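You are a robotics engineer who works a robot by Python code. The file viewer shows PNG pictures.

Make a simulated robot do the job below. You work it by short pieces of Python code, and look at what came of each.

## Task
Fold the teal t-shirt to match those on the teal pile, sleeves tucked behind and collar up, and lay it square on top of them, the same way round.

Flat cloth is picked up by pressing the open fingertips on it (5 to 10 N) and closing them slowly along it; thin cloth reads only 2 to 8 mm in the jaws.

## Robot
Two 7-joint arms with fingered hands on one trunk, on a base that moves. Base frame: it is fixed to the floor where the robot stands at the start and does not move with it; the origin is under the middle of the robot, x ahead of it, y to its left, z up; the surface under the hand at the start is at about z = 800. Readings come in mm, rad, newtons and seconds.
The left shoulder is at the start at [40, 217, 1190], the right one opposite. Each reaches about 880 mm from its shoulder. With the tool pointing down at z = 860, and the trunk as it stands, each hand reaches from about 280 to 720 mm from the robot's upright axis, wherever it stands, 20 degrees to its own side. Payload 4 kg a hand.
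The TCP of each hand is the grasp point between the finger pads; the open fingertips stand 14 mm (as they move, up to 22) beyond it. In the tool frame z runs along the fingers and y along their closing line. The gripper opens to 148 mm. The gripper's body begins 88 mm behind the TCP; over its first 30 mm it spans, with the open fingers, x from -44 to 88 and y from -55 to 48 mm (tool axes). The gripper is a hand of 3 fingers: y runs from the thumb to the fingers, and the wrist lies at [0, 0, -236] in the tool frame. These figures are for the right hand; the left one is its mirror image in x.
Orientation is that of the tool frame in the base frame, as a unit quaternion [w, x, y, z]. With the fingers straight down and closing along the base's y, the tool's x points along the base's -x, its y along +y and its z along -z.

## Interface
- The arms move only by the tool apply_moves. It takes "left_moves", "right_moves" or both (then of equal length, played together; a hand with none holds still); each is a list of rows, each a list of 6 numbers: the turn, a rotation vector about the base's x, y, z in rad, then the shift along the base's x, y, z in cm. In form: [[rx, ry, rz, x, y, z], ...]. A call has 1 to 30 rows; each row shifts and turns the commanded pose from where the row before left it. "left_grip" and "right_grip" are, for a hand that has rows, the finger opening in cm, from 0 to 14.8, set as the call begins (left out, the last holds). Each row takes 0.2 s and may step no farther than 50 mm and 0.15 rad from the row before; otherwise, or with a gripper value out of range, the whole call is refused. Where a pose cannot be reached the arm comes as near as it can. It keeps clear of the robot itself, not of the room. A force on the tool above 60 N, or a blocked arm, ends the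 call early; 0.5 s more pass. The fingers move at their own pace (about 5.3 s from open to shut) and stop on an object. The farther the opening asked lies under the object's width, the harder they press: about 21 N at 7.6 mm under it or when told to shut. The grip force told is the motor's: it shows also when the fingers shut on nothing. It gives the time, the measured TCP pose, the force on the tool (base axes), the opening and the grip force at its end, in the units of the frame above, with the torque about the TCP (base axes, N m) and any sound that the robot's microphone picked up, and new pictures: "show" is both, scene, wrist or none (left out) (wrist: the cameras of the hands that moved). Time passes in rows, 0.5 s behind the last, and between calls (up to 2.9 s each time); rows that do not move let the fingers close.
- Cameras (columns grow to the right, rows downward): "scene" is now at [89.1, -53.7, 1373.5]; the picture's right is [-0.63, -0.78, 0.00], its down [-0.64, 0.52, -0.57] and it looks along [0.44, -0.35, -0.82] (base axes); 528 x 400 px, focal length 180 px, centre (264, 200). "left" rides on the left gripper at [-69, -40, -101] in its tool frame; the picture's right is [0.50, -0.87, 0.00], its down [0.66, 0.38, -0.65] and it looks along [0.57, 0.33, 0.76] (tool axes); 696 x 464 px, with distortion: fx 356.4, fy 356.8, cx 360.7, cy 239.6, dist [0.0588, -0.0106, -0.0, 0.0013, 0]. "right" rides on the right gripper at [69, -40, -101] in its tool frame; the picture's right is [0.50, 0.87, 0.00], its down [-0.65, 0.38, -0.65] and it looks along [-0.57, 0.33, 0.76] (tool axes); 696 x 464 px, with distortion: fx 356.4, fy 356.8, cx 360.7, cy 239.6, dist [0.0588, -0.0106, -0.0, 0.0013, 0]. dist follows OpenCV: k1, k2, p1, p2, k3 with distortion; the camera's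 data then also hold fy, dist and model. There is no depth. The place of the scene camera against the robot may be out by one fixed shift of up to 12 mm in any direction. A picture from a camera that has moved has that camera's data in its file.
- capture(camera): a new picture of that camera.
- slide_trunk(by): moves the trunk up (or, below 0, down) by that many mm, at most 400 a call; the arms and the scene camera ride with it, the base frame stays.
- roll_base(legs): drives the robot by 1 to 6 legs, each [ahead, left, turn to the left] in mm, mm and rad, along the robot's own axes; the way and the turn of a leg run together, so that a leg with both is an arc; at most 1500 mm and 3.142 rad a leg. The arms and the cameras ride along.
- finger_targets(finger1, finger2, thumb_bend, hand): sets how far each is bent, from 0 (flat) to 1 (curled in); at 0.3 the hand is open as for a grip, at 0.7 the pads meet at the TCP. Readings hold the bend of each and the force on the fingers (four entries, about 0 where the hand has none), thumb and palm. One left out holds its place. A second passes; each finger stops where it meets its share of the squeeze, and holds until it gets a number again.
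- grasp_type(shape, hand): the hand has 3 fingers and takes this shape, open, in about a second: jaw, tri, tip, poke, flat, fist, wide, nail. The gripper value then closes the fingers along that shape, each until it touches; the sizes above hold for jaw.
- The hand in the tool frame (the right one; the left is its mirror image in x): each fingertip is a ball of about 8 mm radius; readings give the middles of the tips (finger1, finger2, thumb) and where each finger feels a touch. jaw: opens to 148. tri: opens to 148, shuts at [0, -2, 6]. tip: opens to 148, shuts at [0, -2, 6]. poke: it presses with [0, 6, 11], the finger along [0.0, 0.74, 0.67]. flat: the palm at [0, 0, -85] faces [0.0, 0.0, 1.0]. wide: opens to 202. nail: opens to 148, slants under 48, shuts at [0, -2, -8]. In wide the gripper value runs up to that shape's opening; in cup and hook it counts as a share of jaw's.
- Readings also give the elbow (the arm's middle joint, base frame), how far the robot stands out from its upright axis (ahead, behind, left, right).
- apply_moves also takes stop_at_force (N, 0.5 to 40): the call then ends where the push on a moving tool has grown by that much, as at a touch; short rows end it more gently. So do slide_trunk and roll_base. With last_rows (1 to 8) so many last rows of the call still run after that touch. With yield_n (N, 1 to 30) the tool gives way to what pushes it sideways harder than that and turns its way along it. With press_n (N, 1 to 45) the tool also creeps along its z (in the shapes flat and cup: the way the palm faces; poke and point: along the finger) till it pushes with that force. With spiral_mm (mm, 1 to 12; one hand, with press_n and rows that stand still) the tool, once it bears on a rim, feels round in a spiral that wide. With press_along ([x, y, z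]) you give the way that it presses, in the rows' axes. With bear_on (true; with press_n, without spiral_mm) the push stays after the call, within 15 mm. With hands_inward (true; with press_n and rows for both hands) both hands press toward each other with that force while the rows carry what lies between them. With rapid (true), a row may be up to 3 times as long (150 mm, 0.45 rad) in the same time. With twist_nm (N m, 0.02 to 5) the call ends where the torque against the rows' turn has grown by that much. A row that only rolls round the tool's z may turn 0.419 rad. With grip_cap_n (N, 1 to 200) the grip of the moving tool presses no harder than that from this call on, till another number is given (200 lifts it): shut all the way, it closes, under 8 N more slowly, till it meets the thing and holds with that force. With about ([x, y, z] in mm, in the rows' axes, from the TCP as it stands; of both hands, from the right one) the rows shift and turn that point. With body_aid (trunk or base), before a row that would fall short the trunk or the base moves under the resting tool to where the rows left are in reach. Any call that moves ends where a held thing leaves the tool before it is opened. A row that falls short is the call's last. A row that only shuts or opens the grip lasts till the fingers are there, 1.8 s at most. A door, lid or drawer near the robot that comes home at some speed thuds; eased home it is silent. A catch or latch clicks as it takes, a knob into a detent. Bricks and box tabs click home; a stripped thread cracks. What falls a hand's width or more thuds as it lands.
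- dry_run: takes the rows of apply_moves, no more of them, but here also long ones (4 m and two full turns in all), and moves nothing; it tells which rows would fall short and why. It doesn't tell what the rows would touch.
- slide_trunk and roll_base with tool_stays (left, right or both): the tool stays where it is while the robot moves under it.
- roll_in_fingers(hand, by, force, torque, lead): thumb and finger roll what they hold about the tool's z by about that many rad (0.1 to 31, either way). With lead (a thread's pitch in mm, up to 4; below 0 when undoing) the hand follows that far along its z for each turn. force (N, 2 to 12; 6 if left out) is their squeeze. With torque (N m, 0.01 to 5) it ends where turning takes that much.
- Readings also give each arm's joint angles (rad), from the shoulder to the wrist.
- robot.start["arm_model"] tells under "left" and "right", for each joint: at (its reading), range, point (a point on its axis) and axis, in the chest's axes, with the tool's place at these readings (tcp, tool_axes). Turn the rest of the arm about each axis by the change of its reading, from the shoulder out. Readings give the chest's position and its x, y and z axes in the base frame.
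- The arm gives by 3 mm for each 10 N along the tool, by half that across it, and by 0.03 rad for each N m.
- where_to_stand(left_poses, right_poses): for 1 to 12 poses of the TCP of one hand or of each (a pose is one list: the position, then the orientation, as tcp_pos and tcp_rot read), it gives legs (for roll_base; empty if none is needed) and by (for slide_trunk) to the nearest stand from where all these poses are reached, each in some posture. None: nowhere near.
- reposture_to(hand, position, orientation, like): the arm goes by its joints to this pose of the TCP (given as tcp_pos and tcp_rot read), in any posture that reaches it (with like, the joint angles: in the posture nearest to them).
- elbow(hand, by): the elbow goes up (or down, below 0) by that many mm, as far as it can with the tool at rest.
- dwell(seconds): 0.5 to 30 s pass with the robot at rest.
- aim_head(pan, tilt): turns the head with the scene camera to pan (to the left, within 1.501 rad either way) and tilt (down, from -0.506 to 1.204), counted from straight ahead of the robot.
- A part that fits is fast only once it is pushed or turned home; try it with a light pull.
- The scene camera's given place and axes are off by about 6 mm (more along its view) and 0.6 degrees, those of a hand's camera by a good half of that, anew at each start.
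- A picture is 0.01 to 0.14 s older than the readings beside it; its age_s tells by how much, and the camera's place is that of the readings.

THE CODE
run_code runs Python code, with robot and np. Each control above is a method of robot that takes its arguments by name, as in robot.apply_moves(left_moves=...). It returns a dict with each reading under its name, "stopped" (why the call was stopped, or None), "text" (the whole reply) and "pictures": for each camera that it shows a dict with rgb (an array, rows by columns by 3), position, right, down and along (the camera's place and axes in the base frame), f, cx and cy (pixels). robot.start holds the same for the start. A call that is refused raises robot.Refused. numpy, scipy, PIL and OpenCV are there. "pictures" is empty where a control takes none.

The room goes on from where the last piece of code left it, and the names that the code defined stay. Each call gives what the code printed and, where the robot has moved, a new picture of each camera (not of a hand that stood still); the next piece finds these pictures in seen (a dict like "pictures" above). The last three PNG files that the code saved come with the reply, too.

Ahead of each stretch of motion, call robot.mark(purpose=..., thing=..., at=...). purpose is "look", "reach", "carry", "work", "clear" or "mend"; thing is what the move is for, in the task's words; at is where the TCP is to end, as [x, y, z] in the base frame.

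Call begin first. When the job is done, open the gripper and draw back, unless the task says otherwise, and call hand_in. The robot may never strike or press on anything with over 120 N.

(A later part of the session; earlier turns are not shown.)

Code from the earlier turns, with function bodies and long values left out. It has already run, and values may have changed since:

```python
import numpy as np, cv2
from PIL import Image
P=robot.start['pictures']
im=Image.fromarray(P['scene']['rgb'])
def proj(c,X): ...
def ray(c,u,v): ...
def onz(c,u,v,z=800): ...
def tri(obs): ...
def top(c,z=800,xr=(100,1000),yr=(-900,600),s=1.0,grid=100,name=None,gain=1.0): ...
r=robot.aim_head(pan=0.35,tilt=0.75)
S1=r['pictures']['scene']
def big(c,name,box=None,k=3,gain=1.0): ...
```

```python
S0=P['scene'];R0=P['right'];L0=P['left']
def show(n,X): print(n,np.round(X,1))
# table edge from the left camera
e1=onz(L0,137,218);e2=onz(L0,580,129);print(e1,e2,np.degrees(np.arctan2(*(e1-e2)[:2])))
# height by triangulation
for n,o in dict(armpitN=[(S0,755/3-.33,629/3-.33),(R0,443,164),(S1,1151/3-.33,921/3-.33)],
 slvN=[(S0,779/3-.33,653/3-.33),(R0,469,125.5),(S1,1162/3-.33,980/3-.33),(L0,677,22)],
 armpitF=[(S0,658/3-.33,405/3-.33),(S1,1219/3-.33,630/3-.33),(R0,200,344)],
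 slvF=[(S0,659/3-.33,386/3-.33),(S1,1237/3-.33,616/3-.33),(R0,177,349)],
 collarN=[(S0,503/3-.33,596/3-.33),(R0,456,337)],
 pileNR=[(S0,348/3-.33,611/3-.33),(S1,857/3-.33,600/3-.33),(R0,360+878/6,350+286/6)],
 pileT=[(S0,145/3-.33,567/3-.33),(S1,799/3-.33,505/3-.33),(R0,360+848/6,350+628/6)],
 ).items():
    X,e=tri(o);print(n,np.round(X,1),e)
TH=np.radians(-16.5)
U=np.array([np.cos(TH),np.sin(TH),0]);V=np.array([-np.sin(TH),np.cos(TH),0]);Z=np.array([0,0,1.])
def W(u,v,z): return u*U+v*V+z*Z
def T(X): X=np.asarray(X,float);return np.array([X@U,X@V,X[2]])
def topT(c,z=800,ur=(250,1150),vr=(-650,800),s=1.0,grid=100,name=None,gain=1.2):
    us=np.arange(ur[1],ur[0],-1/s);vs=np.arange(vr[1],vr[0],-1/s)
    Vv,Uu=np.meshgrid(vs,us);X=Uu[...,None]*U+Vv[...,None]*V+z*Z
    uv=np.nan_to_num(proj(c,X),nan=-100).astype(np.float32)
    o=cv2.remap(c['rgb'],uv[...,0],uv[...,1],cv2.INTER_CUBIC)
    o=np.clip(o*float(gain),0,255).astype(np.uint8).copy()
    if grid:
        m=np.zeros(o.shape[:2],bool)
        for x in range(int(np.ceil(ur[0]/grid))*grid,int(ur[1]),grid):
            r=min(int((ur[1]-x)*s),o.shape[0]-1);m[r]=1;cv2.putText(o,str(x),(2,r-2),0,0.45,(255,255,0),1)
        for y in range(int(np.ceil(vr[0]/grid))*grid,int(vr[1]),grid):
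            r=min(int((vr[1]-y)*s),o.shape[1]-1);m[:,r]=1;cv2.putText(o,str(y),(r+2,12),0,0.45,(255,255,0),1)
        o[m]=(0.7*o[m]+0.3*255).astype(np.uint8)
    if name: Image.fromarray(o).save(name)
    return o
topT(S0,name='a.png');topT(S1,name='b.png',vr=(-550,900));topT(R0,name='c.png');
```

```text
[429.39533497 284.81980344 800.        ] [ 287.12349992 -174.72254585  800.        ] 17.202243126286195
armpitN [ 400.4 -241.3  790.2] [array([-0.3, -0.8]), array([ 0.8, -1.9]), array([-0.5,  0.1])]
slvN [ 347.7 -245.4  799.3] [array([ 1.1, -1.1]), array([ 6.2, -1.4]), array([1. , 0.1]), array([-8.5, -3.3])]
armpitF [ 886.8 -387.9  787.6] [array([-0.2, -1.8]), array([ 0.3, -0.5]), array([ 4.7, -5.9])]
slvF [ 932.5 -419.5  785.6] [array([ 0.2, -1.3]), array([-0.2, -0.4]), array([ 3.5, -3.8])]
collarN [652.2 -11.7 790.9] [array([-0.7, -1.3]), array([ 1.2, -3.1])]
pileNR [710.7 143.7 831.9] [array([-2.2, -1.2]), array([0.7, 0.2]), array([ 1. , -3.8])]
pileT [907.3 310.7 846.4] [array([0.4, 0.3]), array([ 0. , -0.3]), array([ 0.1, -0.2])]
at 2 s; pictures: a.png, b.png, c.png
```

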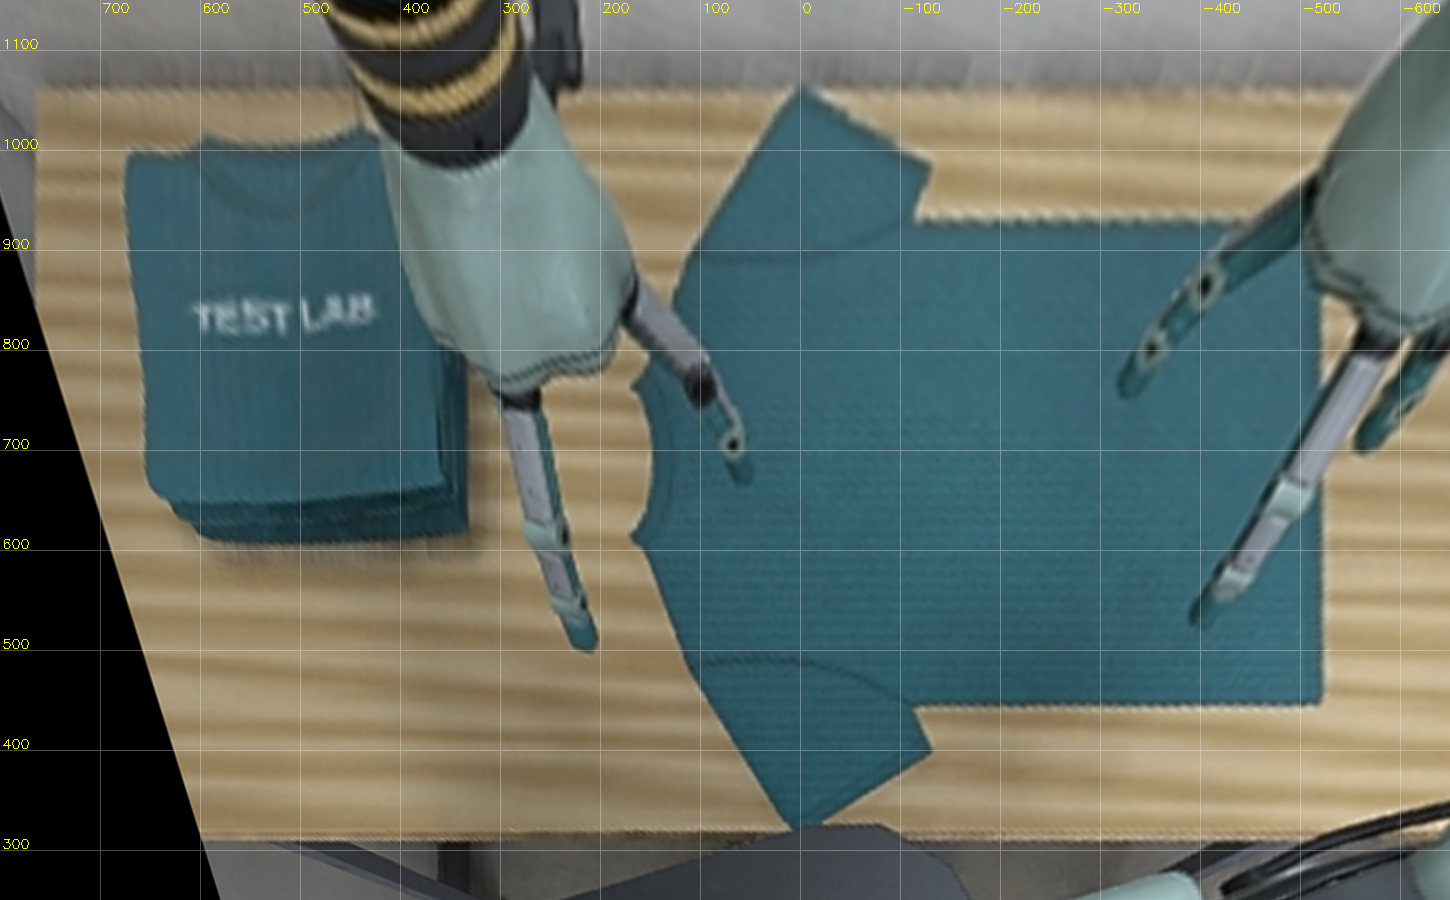

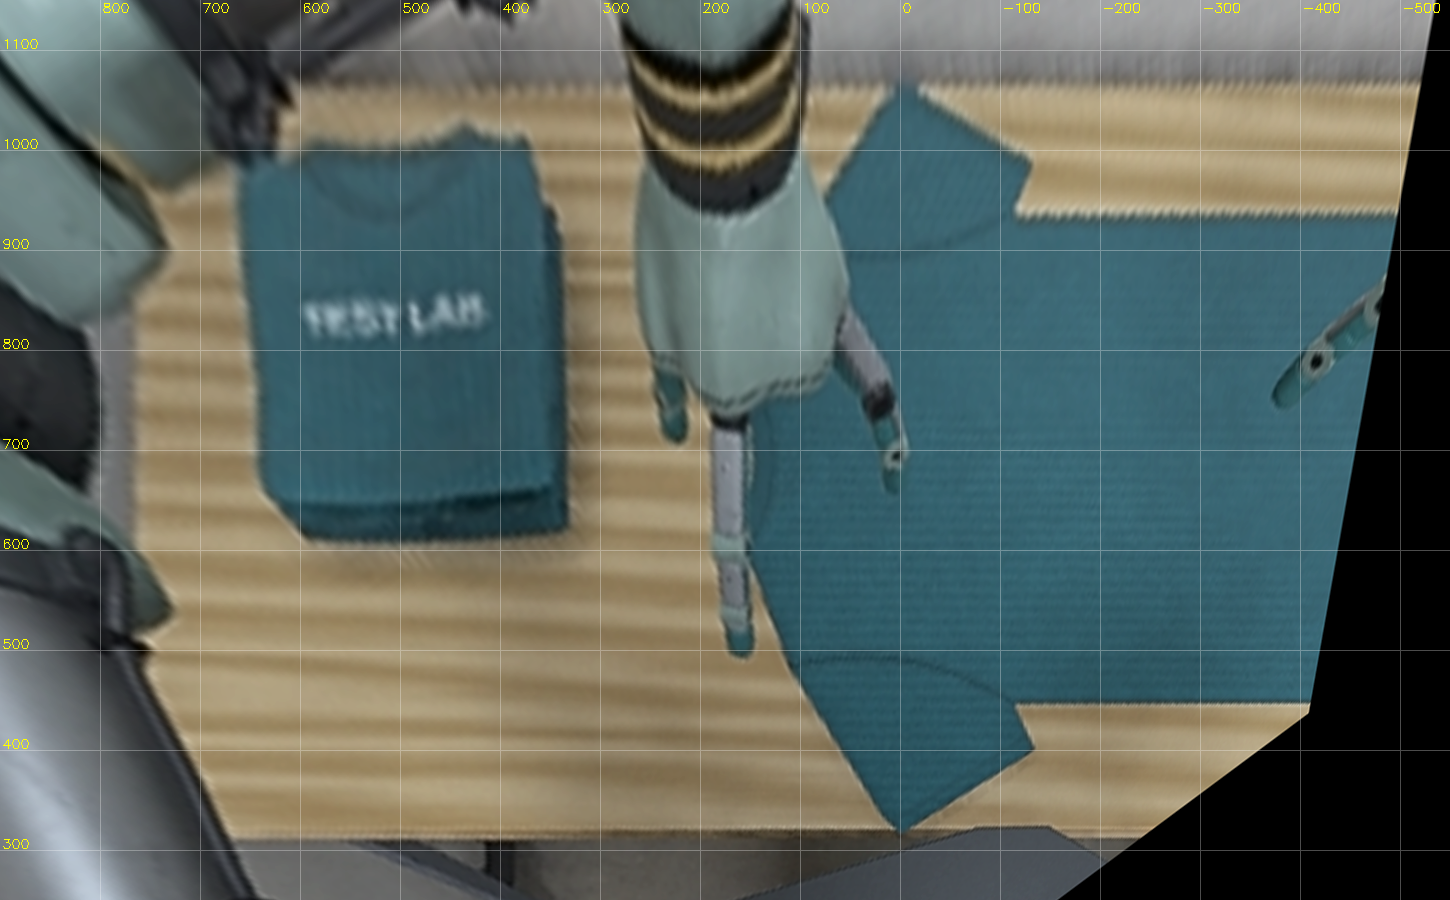

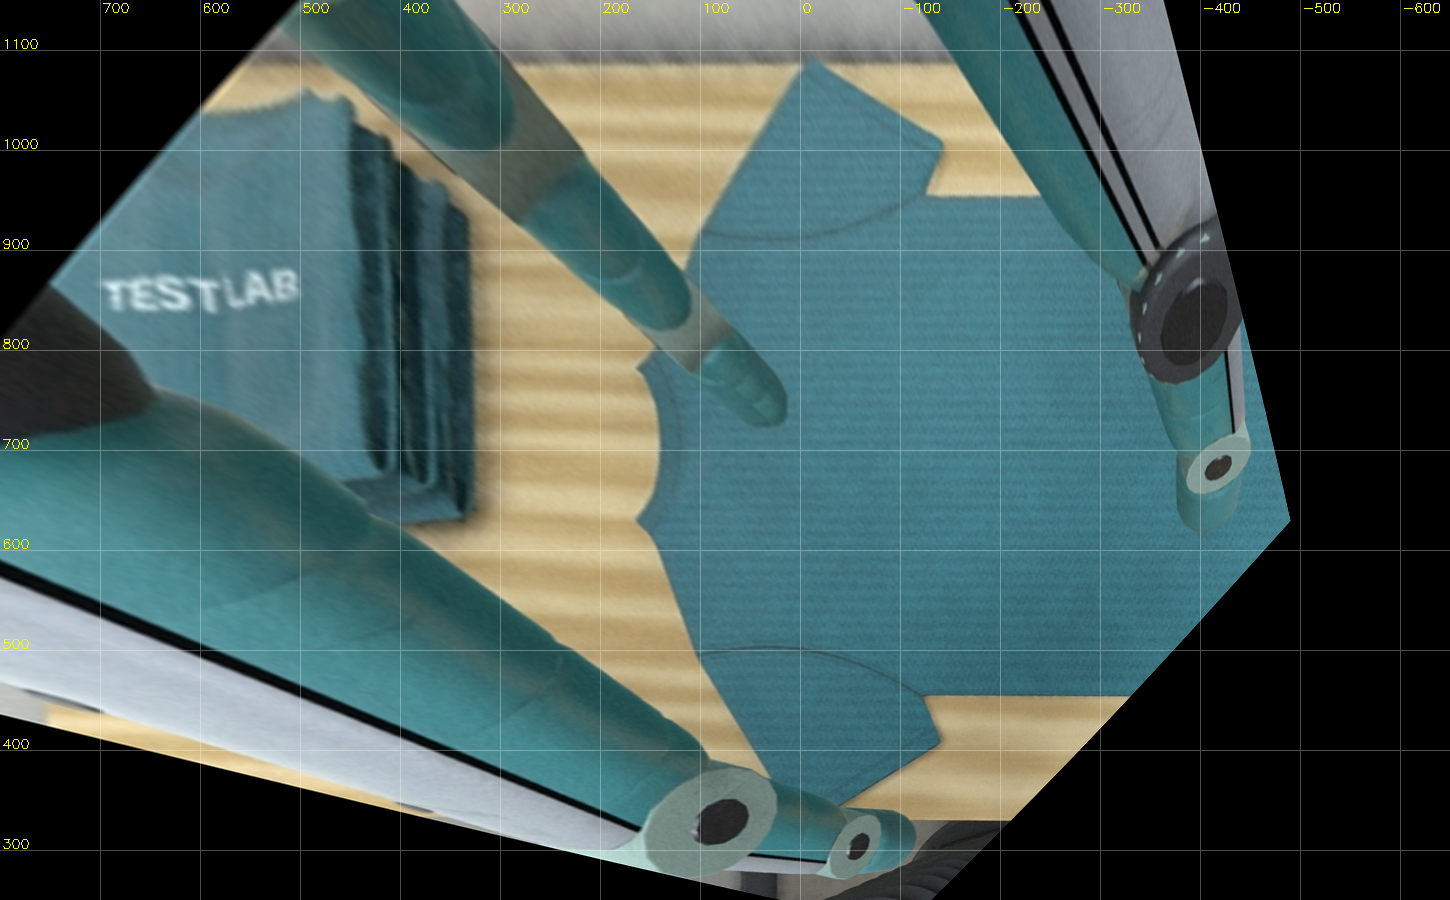

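```python
def p3(c,x,y): return (c,x/3-.33,y/3-.33)
for n,a in dict(leg=p3(S1,660,822),wall1=p3(S1,400,1020),wall2=p3(S1,670,760),castor=p3(S0,1505,965),bluelegs=p3(S0,1135,470)).items():
    print(n,np.round(T(onz(*a,z=0))))
for n,a in dict(thin1=(L0,100+385/2.5,100+388/2.5),thin2=(L0,100+602/2.5,100+350/2.5),wall3=(L0,100+290/2.5,100+265/2.5),wall4=(L0,100+555/2.5,100+705/2.5)).items():
    print(n,np.round(T(onz(*a,z=0))))
for n,o in dict(plateR=[p3(S0,765,723),p3(S1,1075,1022)],plateR2=[p3(S0,835,733),p3(S1,1165,1085)],plateL=[p3(S0,432,945),p3(S1,770,902)]).items():
    X,e=tri(o);print(n,np.round(X),e)
for uv in [(359,175),(360,320),(514,144),(596,255)]:
    d=ray(L0,*uv);t=(100-L0['position'][0])/d[0];print('column edge at x=100',np.round(L0['position']+t*d))
a=topT(S0,z=846,ur=(550,1000),vr=(280,680),s=1.6,grid=50);b=topT(S1,z=846,ur=(550,1000),vr=(280,680),s=1.6,grid=50);c=topT(R0,z=846,ur=(550,1000),vr=(280,680),s=1.6,grid=50)
Image.fromarray(np.hstack([a,b,c])).save('a.png')
```

```text
leg [402. 725.   0.]
wall1 [-207.  849.    0.]
wall2 [545. 836.   0.]
castor [ -458. -1422.     0.]
bluelegs [ 1037. -1776.     0.]
thin1 [-410.  785.    0.]
thin2 [-414.  395.    0.]
wall3 [-135.  816.    0.]
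wall4 [-1527.   830.     0.]
plateR [ 297. -179.  765.] [array([0.1, 0.2]), array([ 0.2, -0.3])]
plateR2 [ 231. -204.  870.] [array([-4.4, -4.7]), array([ 1.1, 11.4])]
plateL [ 213.   82. 1047.] [array([-0. , -0.5]), array([-0.2,  0.3])]
column edge at x=100 [100. 182. 305.]
column edge at x=100 [100. 178. 773.]
column edge at x=100 [ 100. -165.  486.]
column edge at x=100 [ 100. -166.  799.]
at 2 s; pictures: a.png
```

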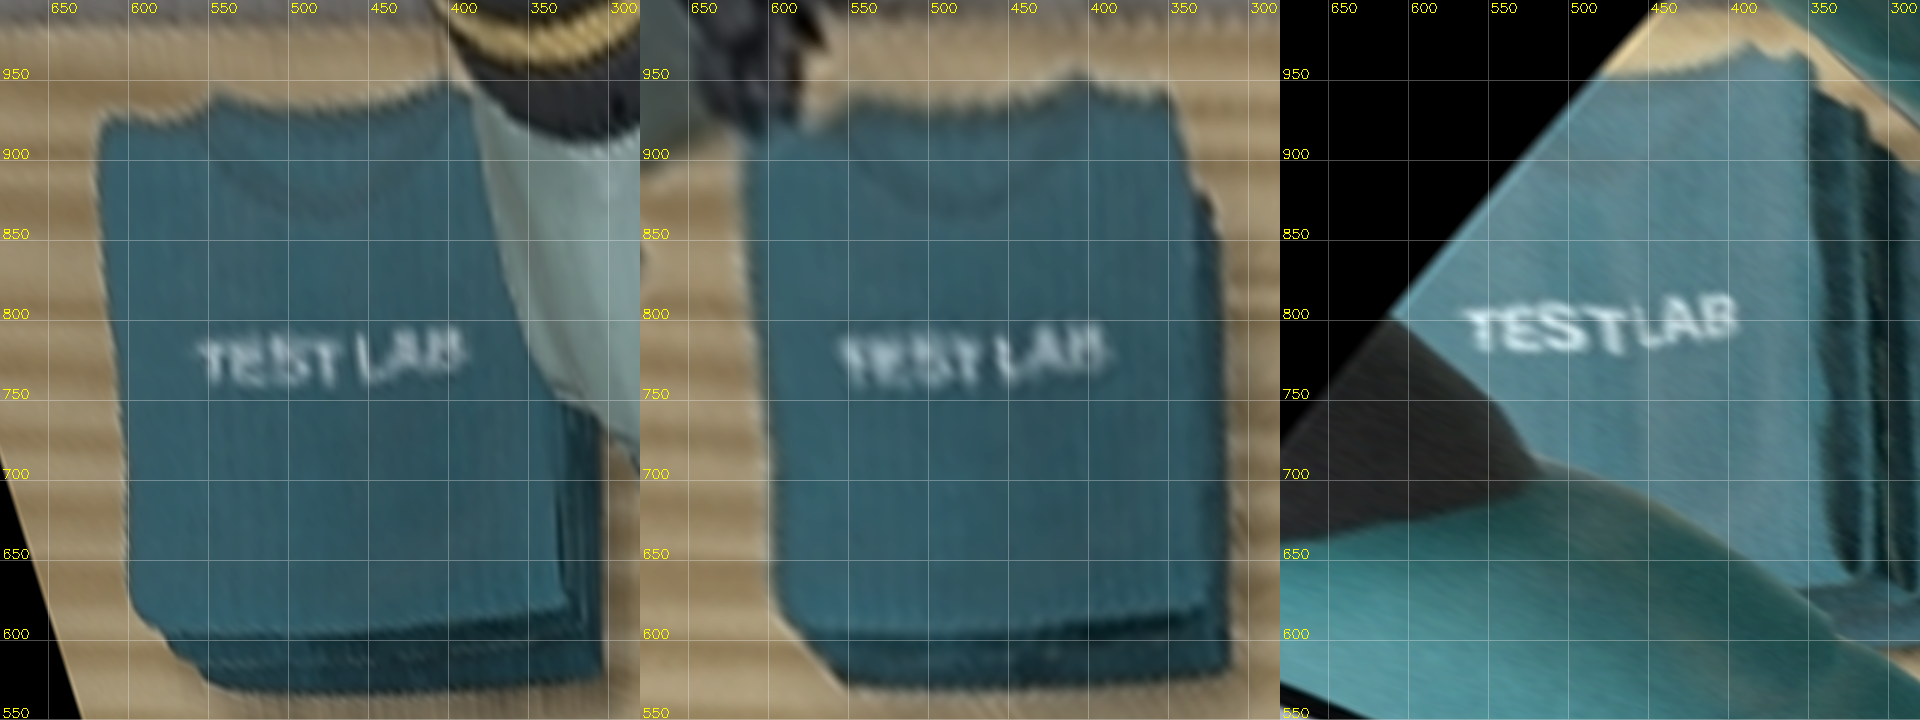

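```python
from scipy.spatial.transform import Rotation as Rot, Slerp
from scipy.optimize import least_squares
AM=robot.start['arm_model']
def fk(h,q,pts=False):
    m=AM[h];R=np.eye(3);t=np.zeros(3);PP=[]
    for i in range(7):
        p=np.array(m['point'][i]);PP.append(R@p+t)
        a=np.array(m['axis'][i]);Ri=Rot.from_rotvec(a/np.linalg.norm(a)*(q[i]-m['at'][i])).as_matrix()
        t=t+R@(p-Ri@p);R=R@Ri
    o=(R@np.array(m['tcp'])+t,R@np.array(m['tool_axes']).T)
    return o+(np.array(PP),) if pts else o
def ik(h,p,R,q0,w=0.3):
    rg=np.array(AM[h]['range']);q0=np.clip(q0,rg[:,0]+.03,rg[:,1]-.03)
    def f(q):
        a,b=fk(h,q);return np.r_[a-p,200*Rot.from_matrix(R@b.T).as_rotvec(),w*(q-q0)]
    s=least_squares(f,q0,bounds=(rg[:,0]+.02,rg[:,1]-.02));return s.x,np.linalg.norm(s.fun[:6])
D0=np.diag([-1.,1,-1])
def OR(yaw=0,tilt=0,tdir=0):
    # yaw about z from the table axes; tilt: fingers lean toward table direction tdir (0=+u, 90=+v)
    a=np.radians(tdir)+TH;ax=np.array([np.sin(a),-np.cos(a),0])
    return Rot.from_rotvec(ax*np.radians(tilt)).as_matrix()@Rot.from_rotvec([0,0,TH+np.radians(yaw)]).as_matrix()@D0
def chk(h,stand,seq,q):
    u,v,hd,zc=stand;C=Rot.from_rotvec([0,0,TH+np.radians(hd)]).as_matrix();c=W(u,v,zc)
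    for p,R in seq:
        q,e=ik(h,C.T@(W(*p)-c),C.T@R,q);el=T(C@fk(h,q,1)[2][3]+c)
        print(h,p,np.round(q,2),'err %.1f'%e,'elbow',np.round(el))
    return q
ql=np.array(AM['left']['at']);qr=np.array(AM['right']['at'])
st=(-70,-270,0,1150)
ql=chk('left',st,[((365,-10,900),OR()),((365,-10,820),OR()),((150,-10,840),OR()),((350,-10,1000),OR()),((550,-10,830),OR())],ql)
qr=chk('right',st,[((485,-490,900),OR()),((485,-490,820),OR()),((270,-490,840),OR()),((430,-490,830),OR())],qr)
st=(80,-260,0,1070)
ql=chk('left',st,[((700,-20,820),OR()),((760,-20,820),OR()),((450,-20,820),OR())],ql)
qr=chk('right',st,[((700,-490,820),OR()),((540,-490,820),OR())],qr)
print(OR(0,50,0)[:,2]@U)
st=(80,450,3,1100)
ql=chk('left',st,[((600,580,1200),OR(90)),((915,580,865),OR(93,48,3))],ql)
qr=chk('right',st,[((600,380,1200),OR(90)),((925,380,865),OR(93,48,3))],qr)
```

```text
left (365, -10, 900) [ 1.57  0.92 -1.63  2.01 -2.17  1.84 -1.06] err 0.0 elbow [ 210.  222. 1150.]
left (365, -10, 820) [ 1.4   0.9  -1.66  1.97 -2.27  1.69 -1.  ] err 0.0 elbow [ 211.  217. 1106.]
left (150, -10, 840) [ 0.5   0.95 -0.63  2.49 -2.84  2.64 -1.41] err 47.0 elbow [ 96. 236. 964.]
left (350, -10, 1000) [ 1.33  0.84 -0.94  2.03 -2.76  2.81 -1.66] err 0.0 elbow [ 225.  204. 1106.]
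left (550, -10, 830) [ 1.18  0.44 -0.97  1.02 -2.84  2.14 -1.88] err 0.0 elbow [ 288.   81. 1037.]
right (485, -490, 900) [-1.13  2.55  0.79  1.63 -1.51  1.14  2.05] err 27.3 elbow [ 258. -671. 1267.]
right (485, -490, 820) [-1.13  2.55  0.58  1.74 -1.46  0.76  2.22] err 60.3 elbow [ 258. -676. 1262.]
right (270, -490, 840) [-1.1   2.49  0.59  2.35 -2.03  0.97  2.91] err 0.0 elbow [ 245. -691. 1268.]
right (430, -490, 830) [-1.13  2.55  0.61  1.84 -1.56  0.85  2.32] err 31.1 elbow [ 258. -675. 1263.]
left (700, -20, 820) [ 1.31  0.44 -1.03  1.07 -2.82  2.29 -1.89] err 0.0 elbow [450.  91. 999.]
left (760, -20, 820) [ 1.48  0.13 -1.    0.28 -2.8   2.   -2.13] err 0.0 elbow [ 481.  -17. 1055.]
left (450, -20, 820) [ 1.01  0.85 -0.9   2.27 -2.78  2.61 -1.37] err 0.0 elbow [346. 217. 950.]
right (700, -490, 820) [-1.13  2.55  0.76  1.5  -1.42  1.04  1.95] err 58.2 elbow [ 408. -662. 1186.]
right (540, -490, 820) [-1.02  2.55  0.66  1.92 -1.54  1.07  2.28] err 0.0 elbow [ 393. -664. 1217.]
0.766044443118978
left (600, 580, 1200) [ 2.13  0.2  -1.48  0.91 -2.5   2.84 -0.5 ] err 0.0 elbow [ 408.  728. 1297.]
left (915, 580, 865) [ 1.42 -0.13 -1.25  0.19 -2.5   0.81  0.28] err 2.3 elbow [ 463.  614. 1056.]
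right (600, 380, 1200) [-0.94  2.55  1.57  1.52 -1.73  2.    0.41] err 78.9 elbow [ 392.   72. 1291.]
right (925, 380, 865) [-1.13  2.55  0.74  1.58 -2.42  0.38  1.5 ] err 183.3 elbow [ 429.   65. 1216.]
at 2 s; pictures: none, as the robot has not moved
```

```python
def ikm(h,p,R,q0,w=6.0,ref=None):
    rg=np.array(AM[h]['range']);mid=rg.mean(1);hw=(rg[:,1]-rg[:,0])/2;q0=np.clip(q0,rg[:,0]+.03,rg[:,1]-.03)
    def f(q):
        a,b=fk(h,q);return np.r_[a-p,200*Rot.from_matrix(R@b.T).as_rotvec(),w*((q-mid)/hw)**3*np.array([1,.3,1,.1,1,1,1])]
    s=least_squares(f,q0,bounds=(rg[:,0]+.02,rg[:,1]-.02));return s.x,np.linalg.norm(s.fun[:6])
def chk(h,stand,seq,q):
    u,v,hd,zc=stand;C=Rot.from_rotvec([0,0,TH+np.radians(hd)]).as_matrix();c=W(u,v,zc)
    for p,R in seq:
        q,e=ikm(h,C.T@(W(*p)-c),C.T@R,q);el=T(C@fk(h,q,1)[2][3]+c)
        print(h,p,np.round(q,2),'err %.1f'%e,'elbow',np.round(el))
    return q
for br,(ql,qr) in dict(pos=([1.57,.92,-1.63,2,-2.17,1.84,-1.06],[1.57,.92,-1.63,2,-2.17,1.84,2.0]),neg=([1.57,.92,-1.63,2,-.5,-1.84,.5],[1.57,.92,-1.63,2,-.5,-1.84,-2.5])).items():
    print(br);ql=np.array(ql);qr=np.array(qr)
    st=(-70,-270,0,1150)
    ql=chk('left',st,[((365,-10,900),OR()),((365,-10,820),OR()),((150,-10,840),OR(0,15,180)),((350,-10,1000),OR()),((550,-10,830),OR())],ql)
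    qr=chk('right',st,[((485,-490,900),OR()),((270,-490,840),OR()),((430,-490,830),OR())],qr)
    st=(80,-260,0,1070)
    ql=chk('left',st,[((760,-20,820),OR()),((450,-20,820),OR())],ql)
    qr=chk('right',st,[((700,-490,820),OR()),((540,-490,820),OR())],qr)
    st=(0,50,-10,1150)
    ql=chk('left',st,[((585,110,820),OR()),((585,0,1020),OR()),((585,-60,820),OR())],ql)
    qr=chk('right',st,[((385,110,820),OR()),((385,0,1020),OR()),((385,-60,820),OR())],qr)
    st=(80,450,3,1100)
    ql=chk('left',st,[((600,580,1200),OR(90,40)),((915,580,865),OR(93,50,3))],ql)
    qr=chk('right',st,[((600,380,1200),OR(90,40)),((925,380,865),OR(93,50,3))],qr)
```

```text
pos
left (365, -10, 900) [ 1.68  0.91 -1.77  2.01 -2.09  1.73 -1.01] err 0.1 elbow [ 211.  220. 1171.]
left (365, -10, 820) [ 1.49  0.9  -1.79  1.97 -2.2   1.6  -0.95] err 0.1 elbow [ 215.  216. 1124.]
left (150, -10, 840) [ 1.34  1.1  -1.69  2.49 -2.17  1.82 -0.75] err 7.8 elbow [ 153.  260. 1103.]
left (350, -10, 1000) [ 1.92  0.93 -1.75  2.04 -1.95  1.91 -1.1 ] err 0.1 elbow [ 196.  223. 1229.]
left (550, -10, 830) [ 1.52  0.5  -1.8   1.02 -1.95  1.6  -1.53] err 0.0 elbow [ 300.   97. 1127.]
right (485, -490, 900) [ 1.66  0.62 -1.78  1.47 -2.    1.71  1.89] err 0.1 elbow [ 278. -674. 1174.]
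right (270, -490, 840) [ 1.34  0.93 -1.59  2.35 -2.39  1.84  2.41] err 0.2 elbow [ 201. -760. 1097.]
right (430, -490, 830) [ 1.5   0.72 -1.74  1.71 -2.14  1.63  2.09] err 0.1 elbow [ 259. -703. 1126.]
left (760, -20, 820) [ 1.57  0.17 -1.79  0.31 -1.93  1.82 -2.  ] err 0.4 elbow [ 481.  -10. 1066.]
left (450, -20, 820) [ 1.67  0.95 -1.75  2.27 -2.13  1.75 -0.8 ] err 0.1 elbow [ 351.  239. 1088.]
right (700, -490, 820) [ 1.64  0.48 -1.8   1.07 -1.94  1.72  1.62] err 0.0 elbow [ 453. -616. 1090.]
right (540, -490, 820) [ 1.63  0.82 -1.72  1.92 -2.1   1.76  2.12] err 0.1 elbow [ 386. -721. 1086.]
left (585, 110, 820) [ 1.53  0.45 -1.82  1.35 -2.    1.55 -0.95] err 0.0 elbow [ 431.  332. 1129.]
left (585, 0, 1020) [ 1.87  0.16 -1.82  1.08 -1.81  1.87 -1.11] err 0.1 elbow [ 423.  228. 1253.]
left (585, -60, 820) [ 1.5  -0.02 -1.82  0.86 -1.93  1.59 -1.  ] err 0.0 elbow [ 424.  160. 1117.]
right (385, 110, 820) [ 1.42 -0.1  -1.72  1.64 -2.26  1.74  2.62] err 0.2 elbow [ 360. -165. 1095.]
right (385, 0, 1020) [ 1.9   0.21 -1.62  1.87 -1.82  1.8   2.48] err 0.1 elbow [ 328. -273. 1269.]
right (385, -60, 820) [ 1.42  0.37 -1.71  1.96 -2.31  1.74  2.48] err 0.2 elbow [ 322. -329. 1096.]
left (600, 580, 1200) [ 2.32  0.5  -1.67  1.8  -2.07  1.76  0.7 ] err 0.1 elbow [ 341.  833. 1328.]
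left (915, 580, 865) [ 1.47 -0.07 -1.81  0.32 -2.08  0.74  0.49] err 0.3 elbow [ 466.  633. 1057.]
right (600, 380, 1200) [ 2.36  0.47 -1.7   1.81 -2.08  1.81  0.81] err 0.1 elbow [ 374.  114. 1341.]
right (925, 380, 865) [ 1.49  0.05 -1.84  0.5  -2.14  0.74  0.6 ] err 0.2 elbow [ 490.  267. 1065.]
neg
left (365, -10, 900) [ 1.24 -0.38  1.18  1.74 -0.07 -2.84  1.57] err 71.4 elbow [ 300. -162. 1051.]
left (365, -10, 820) [ 0.63 -0.38  0.57  1.91  0.48 -2.84  2.03] err 46.8 elbow [ 190. -173.  888.]
left (150, -10, 840) [ 1.03 -0.38  1.35  2.49 -0.3  -2.84  0.75] err 66.9 elbow [ 269. -160.  976.]
left (350, -10, 1000) [ 1.57 -0.38  1.31  1.82 -0.4  -2.84  1.38] err 76.9 elbow [ 315. -160. 1159.]
left (550, -10, 830) [ 1.39 -0.37  1.49  1.02 -0.85 -1.81  1.49] err 0.0 elbow [ 312. -154. 1091.]
right (485, -490, 900) [ 1.11 -0.38  0.74  1.36  0.32 -2.84 -0.94] err 21.1 elbow [ 286. -367. 1018.]
right (270, -490, 840) [ 2.05 -0.38  2.55  2.29 -1.25 -0.97 -2.98] err 35.5 elbow [ 283. -364. 1289.]
right (430, -490, 830) [ 1.95 -0.38  2.55  1.66 -1.72 -0.95 -2.25] err 13.1 elbow [ 295. -364. 1256.]
left (760, -20, 820) [ 1.52 -0.09  1.36  0.29 -0.74 -1.93  2.  ] err 0.1 elbow [ 482.  -45. 1059.]
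left (450, -20, 820) [ 2.23 -0.38  2.55  2.25 -1.5  -0.92  0.34] err 23.9 elbow [ 403. -161. 1264.]
right (700, -490, 820) [ 1.75 -0.38  2.07  1.07 -1.49 -1.54 -1.71] err 0.4 elbow [ 461. -363. 1122.]
right (540, -490, 820) [ 2.15 -0.38  2.55  1.87 -1.74 -1.01 -2.34] err 18.3 elbow [ 417. -354. 1240.]
left (585, 110, 820) [ 1.82 -0.38  2.55  1.22 -1.89 -1.14  1.56] err 21.0 elbow [ 387.   82. 1213.]
left (585, 0, 1020) [ 1.91 -0.38  2.55  0.47 -1.75 -2.07  2.54] err 38.5 elbow [ 380.   83. 1244.]
left (585, -60, 820) [ 1.42 -0.38  2.39  0.05 -1.87 -1.78  2.65] err 22.3 elbow [ 387.   85. 1079.]
right (385, 110, 820) [ 1.28 -0.38  2.55  0.05 -1.42 -2.17 -0.65] err 181.4 elbow [ 338. -105. 1031.]
right (385, 0, 1020) [ 1.72 -0.38  2.55  0.05 -0.98 -2.84 -0.05] err 169.1 elbow [ 358. -109. 1179.]
right (385, -60, 820) [ 1.32 -0.38  2.55  0.05 -1.69 -2.37 -0.49] err 152.4 elbow [ 342. -106. 1043.]
left (600, 580, 1200) [ 2.74 -0.38  2.55  1.5  -1.64 -1.49  2.8 ] err 88.9 elbow [ 267.  559. 1409.]
left (915, 580, 865) [ 1.57 -0.38  2.23  0.55 -1.82 -0.43  2.98] err 9.4 elbow [ 457.  575. 1084.]
right (600, 380, 1200) [ 2.21 -0.3   1.36  0.05 -0.27 -2.7  -1.71] err 128.9 elbow [ 403.  334. 1322.]
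right (925, 380, 865) [ 1.42 -0.14 -1.04  0.05  0.95 -0.73 -2.62] err 5.5 elbow [ 479.  333. 1065.]
at 2 s; pictures: none, as the robot has not moved
```

```python
last=r
def keep(r):
    global last
    last=r;return r
def Rq(q): return Rot.from_quat([q[1],q[2],q[3],q[0]]).as_matrix()
def qR(R): q=Rot.from_matrix(R).as_quat();return [float(q[3]),*map(float,q[:3])]
def pose(h): return T(last[h+'_tcp_pos']),Rq(last[h+'_tcp_rot'])
def stand():
    x,y,hd=last['robot x, y, heading'];p=T([x,y,0]);return p[0],p[1],np.degrees(hd-TH),last['chest position'][2]
def st(hs=('left','right')):
    print('t',last['time_s'],'stopped',last['stopped'],'stand',np.round(stand(),1))
    for h in hs:
        print(h,np.round(pose(h)[0],1),'F',last[h+'_contact_force'],'gap',last[h+'_finger_gap'],'grip',last[h+'_gripper_force'],'q',np.round(last[h+'_joint angles'],2),'elb',np.round(T(last[h+'_elbow'])))
        print('   tips',last[h+'_fingertips'],'ff',last[h+'_finger forces'])
def leg(u,v,hd):
    x,y,h=last['robot x, y, heading'];d=W(u,v,0)[:2]-[x,y];th=TH+np.radians(hd)-h
    a=-(h+th/2);c,s=np.cos(a),np.sin(a);k=1/np.sinc(th/2/np.pi)
    return [float(k*(c*d[0]-s*d[1])),float(k*(s*d[0]+c*d[1])),float(th)]
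def rows(h,poses):
    p,R=pose(h);out=[]
    for p2,R2 in poses:
        p2=np.asarray(p2,float);R2=R if R2 is None else R2
        out.append([*map(float,Rot.from_matrix(R2@R.T).as_rotvec()),*map(float,W(*(p2-p))/10)]);p,R=p2,R2
    return out
from scipy.interpolate import PchipInterpolator
def ease(n,a=0.2):
    t=(np.arange(n)+.5)/n;w=np.minimum(1,np.minimum(t,1-t)/a+0.1);return np.cumsum(w)/w.sum()
def path(h,wps,n,knots=None,a=0.2):
    p,R=pose(h);ps=[p];Rs=[R]
    for p2,R2 in wps: ps.append(np.asarray(p2,float));Rs.append(Rs[-1] if R2 is None else R2)
    ps=np.array(ps)
    if knots is None:
        d=np.linalg.norm(np.diff(ps,axis=0),axis=1)+1e-3;knots=np.r_[0,np.cumsum(d)]
    knots=np.array(knots,float)/knots[-1];s=np.clip(ease(n,a),0,1)
    return list(zip(PchipInterpolator(knots,ps)(s),Slerp(knots,Rot.from_matrix(Rs))(s).as_matrix()))
def mv(L=None,R=None,**k):
    if L is not None:k['left_moves']=rows('left',L)
    if R is not None:k['right_moves']=rows('right',R)
    return keep(robot.apply_moves(**k))
def dry(L=None,R=None):
    k={}
    if L is not None:k['left_moves']=rows('left',L)
    if R is not None:k['right_moves']=rows('right',R)
    print(robot.dry_run(**k)['text'])
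def mark(p,t,at): robot.mark(purpose=p,thing=t,at=[float(round(x)) for x in W(*at)])
mark('reach','teal t-shirt',(365,-10,930))
print(leg(-70,-270,0))
keep(robot.roll_base(legs=[leg(-70,-270,0)]));st()
keep(robot.aim_head(pan=0.05,tilt=0.8));S2=last['pictures']['scene']
topT(S2,name='a.png');big(S2,'s.png')
```

```text
[-112.00685289519772, -256.5121824930937, -0.2899793265790644]
t 4.2 stopped None stand [-7.3100e+01 -2.7370e+02  3.0000e-01  1.1887e+03]
left [ 378.8 -301.4 1034.1] F [0.1, 0.1, -0.4] gap 147.8 grip 0.0 q [ 1.71  0.17 -1.49  1.67 -2.1   2.04 -0.74] elb [ 328.  -24. 1244.]
   tips [[-71.1, 41.7, 5.6], [69.9, 41.5, 6.0], [-0.3, -81.6, 5.5]] ff [0.0, 0.0, 0.0, 0.0, 0.1, 0.0]
right [ 271.9 -658.1 1054.1] F [0.1, 0.1, 0.2] gap 147.8 grip 0.1 q [-0.22  2.12  0.2   2.19 -1.56  1.45  1.82] elb [  42. -798. 1375.]
   tips [[71.7, 40.4, 5.6], [-70.9, 41.2, 6.3], [-0.1, -81.7, 6.6]] ff [0.0, 0.0, 0.1, 0.0, 0.1, 0.0]
at 5 s; pictures: scene, right, left, a.png, s.png
```

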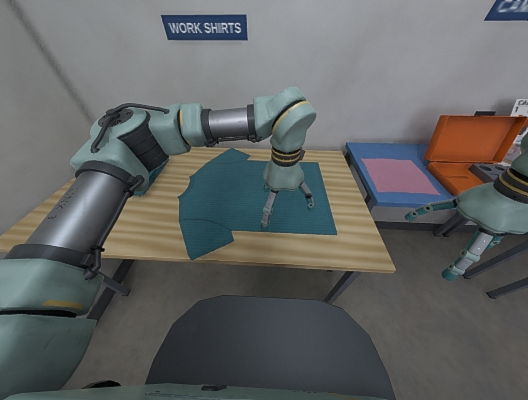

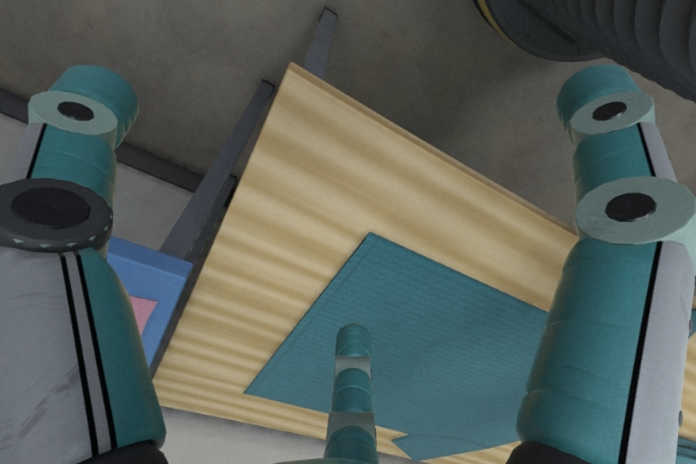

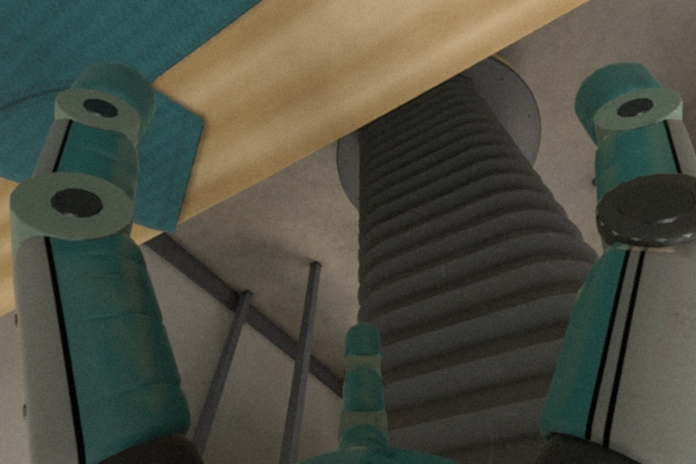

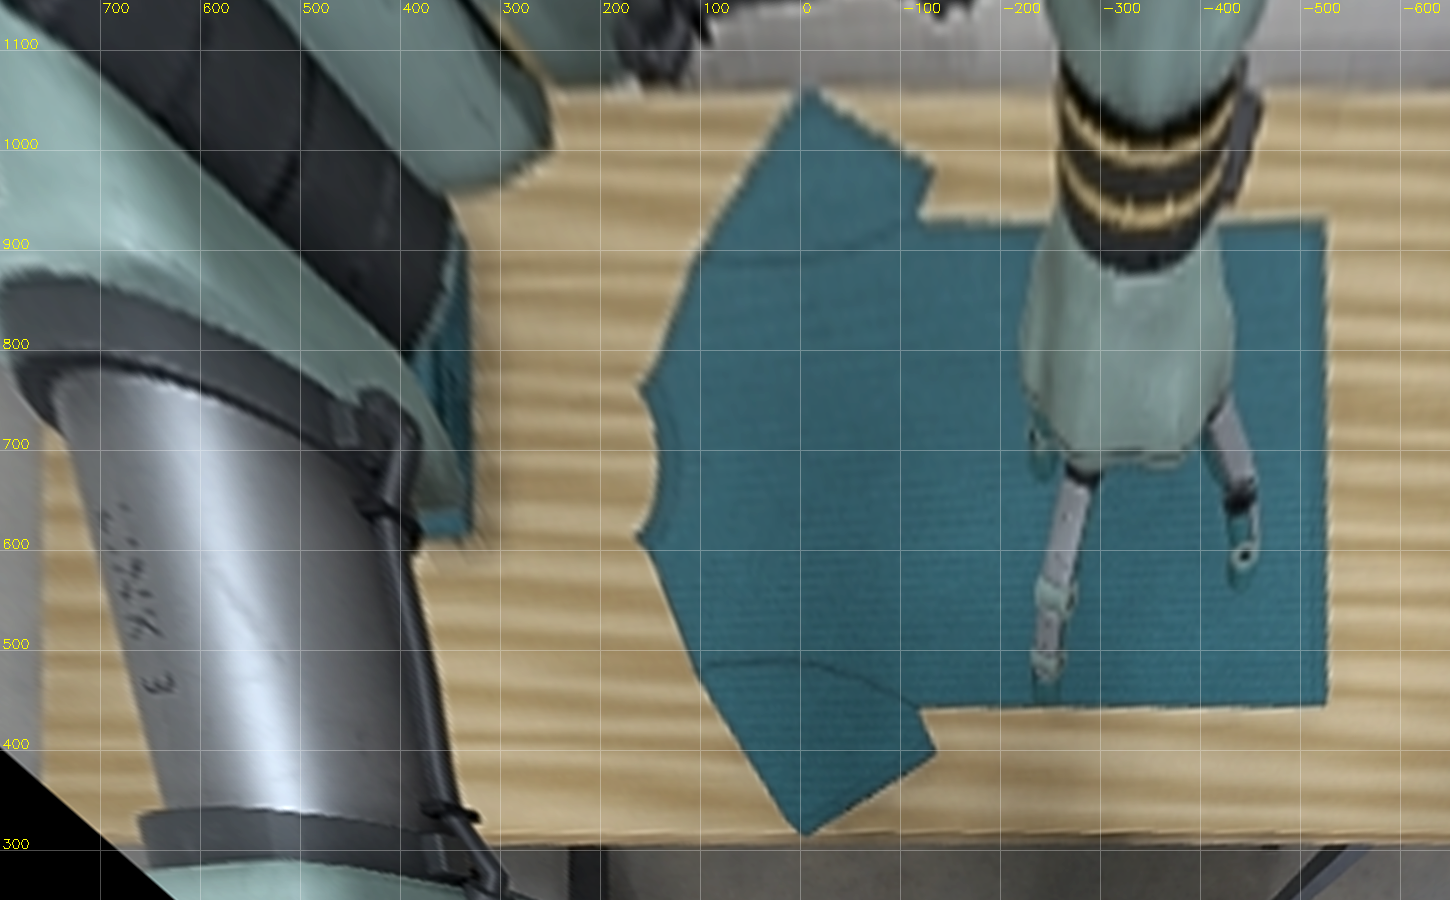

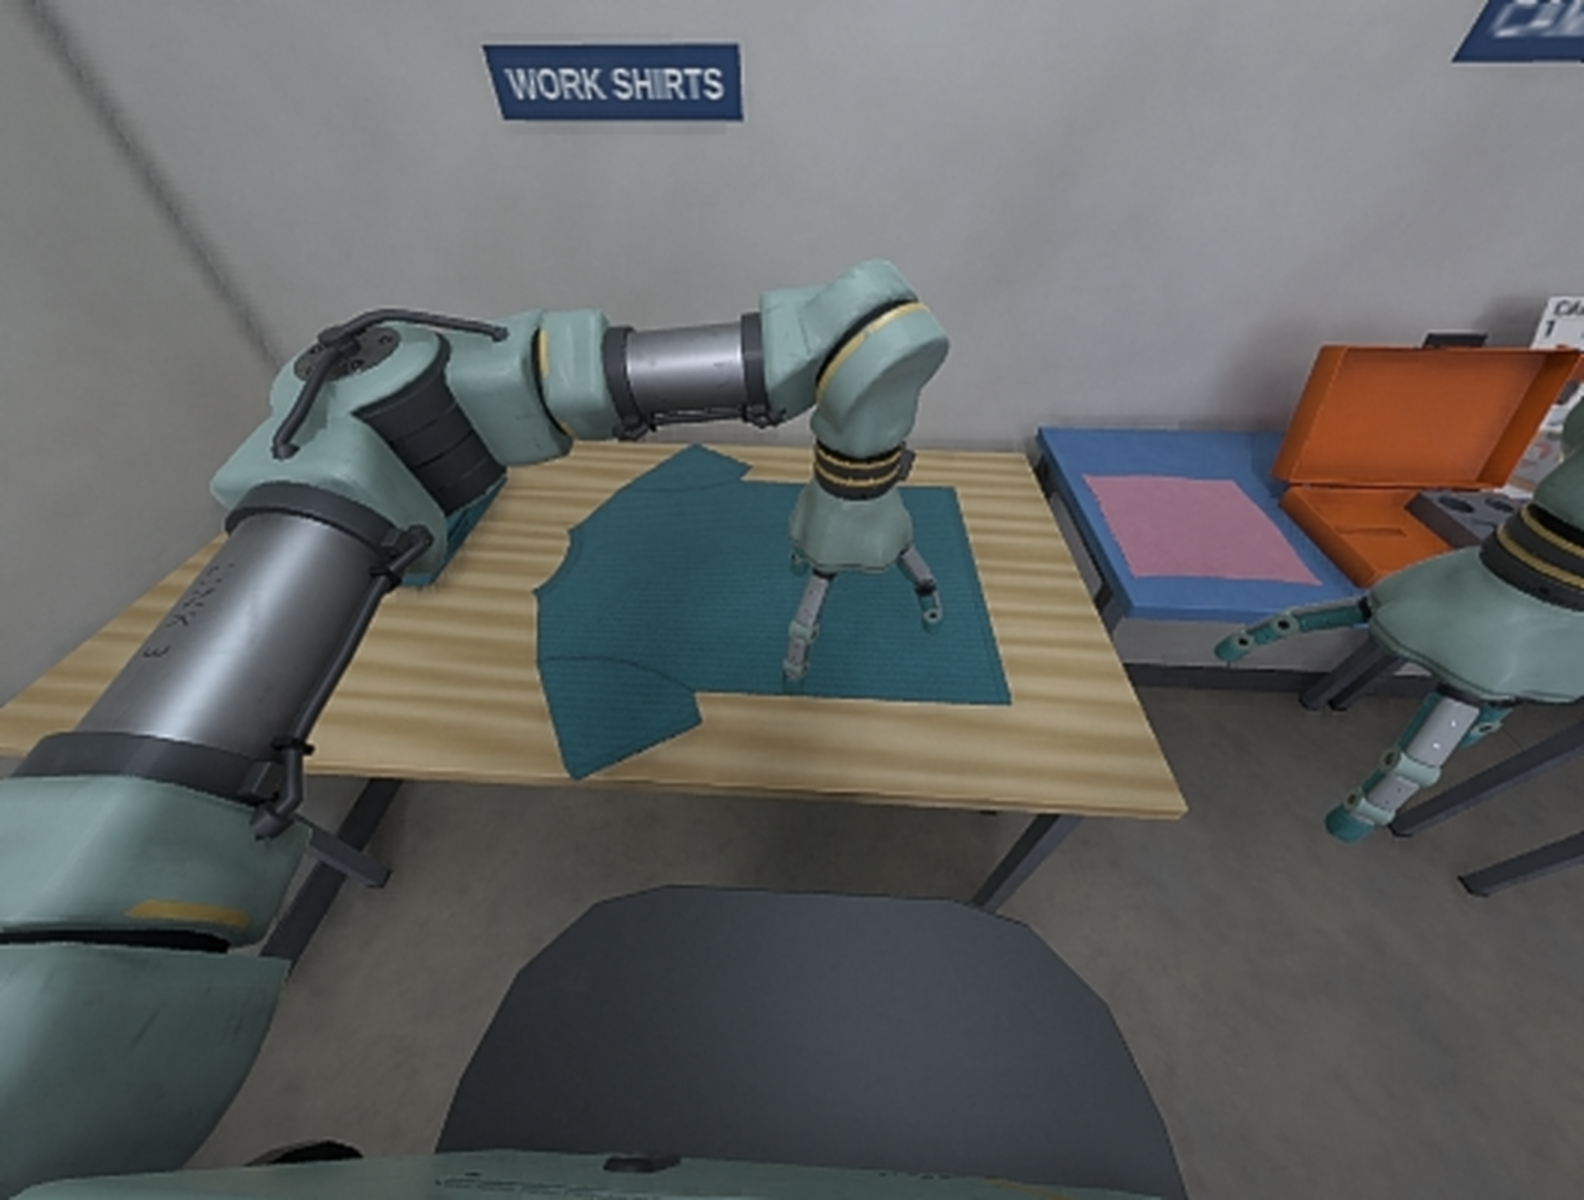

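```python
R1=seen['right'];L1=seen['left']
topT(R1,name='a.png',vr=(-700,200),s=1.3);topT(L1,name='b.png',ur=(250,650),vr=(-500,200),s=2,gain=1.6);topT(L0,name='c.png',ur=(250,650),vr=(-200,500),s=2,gain=1.6);
```

```text
at 5 s; pictures: a.png, b.png, c.png
```

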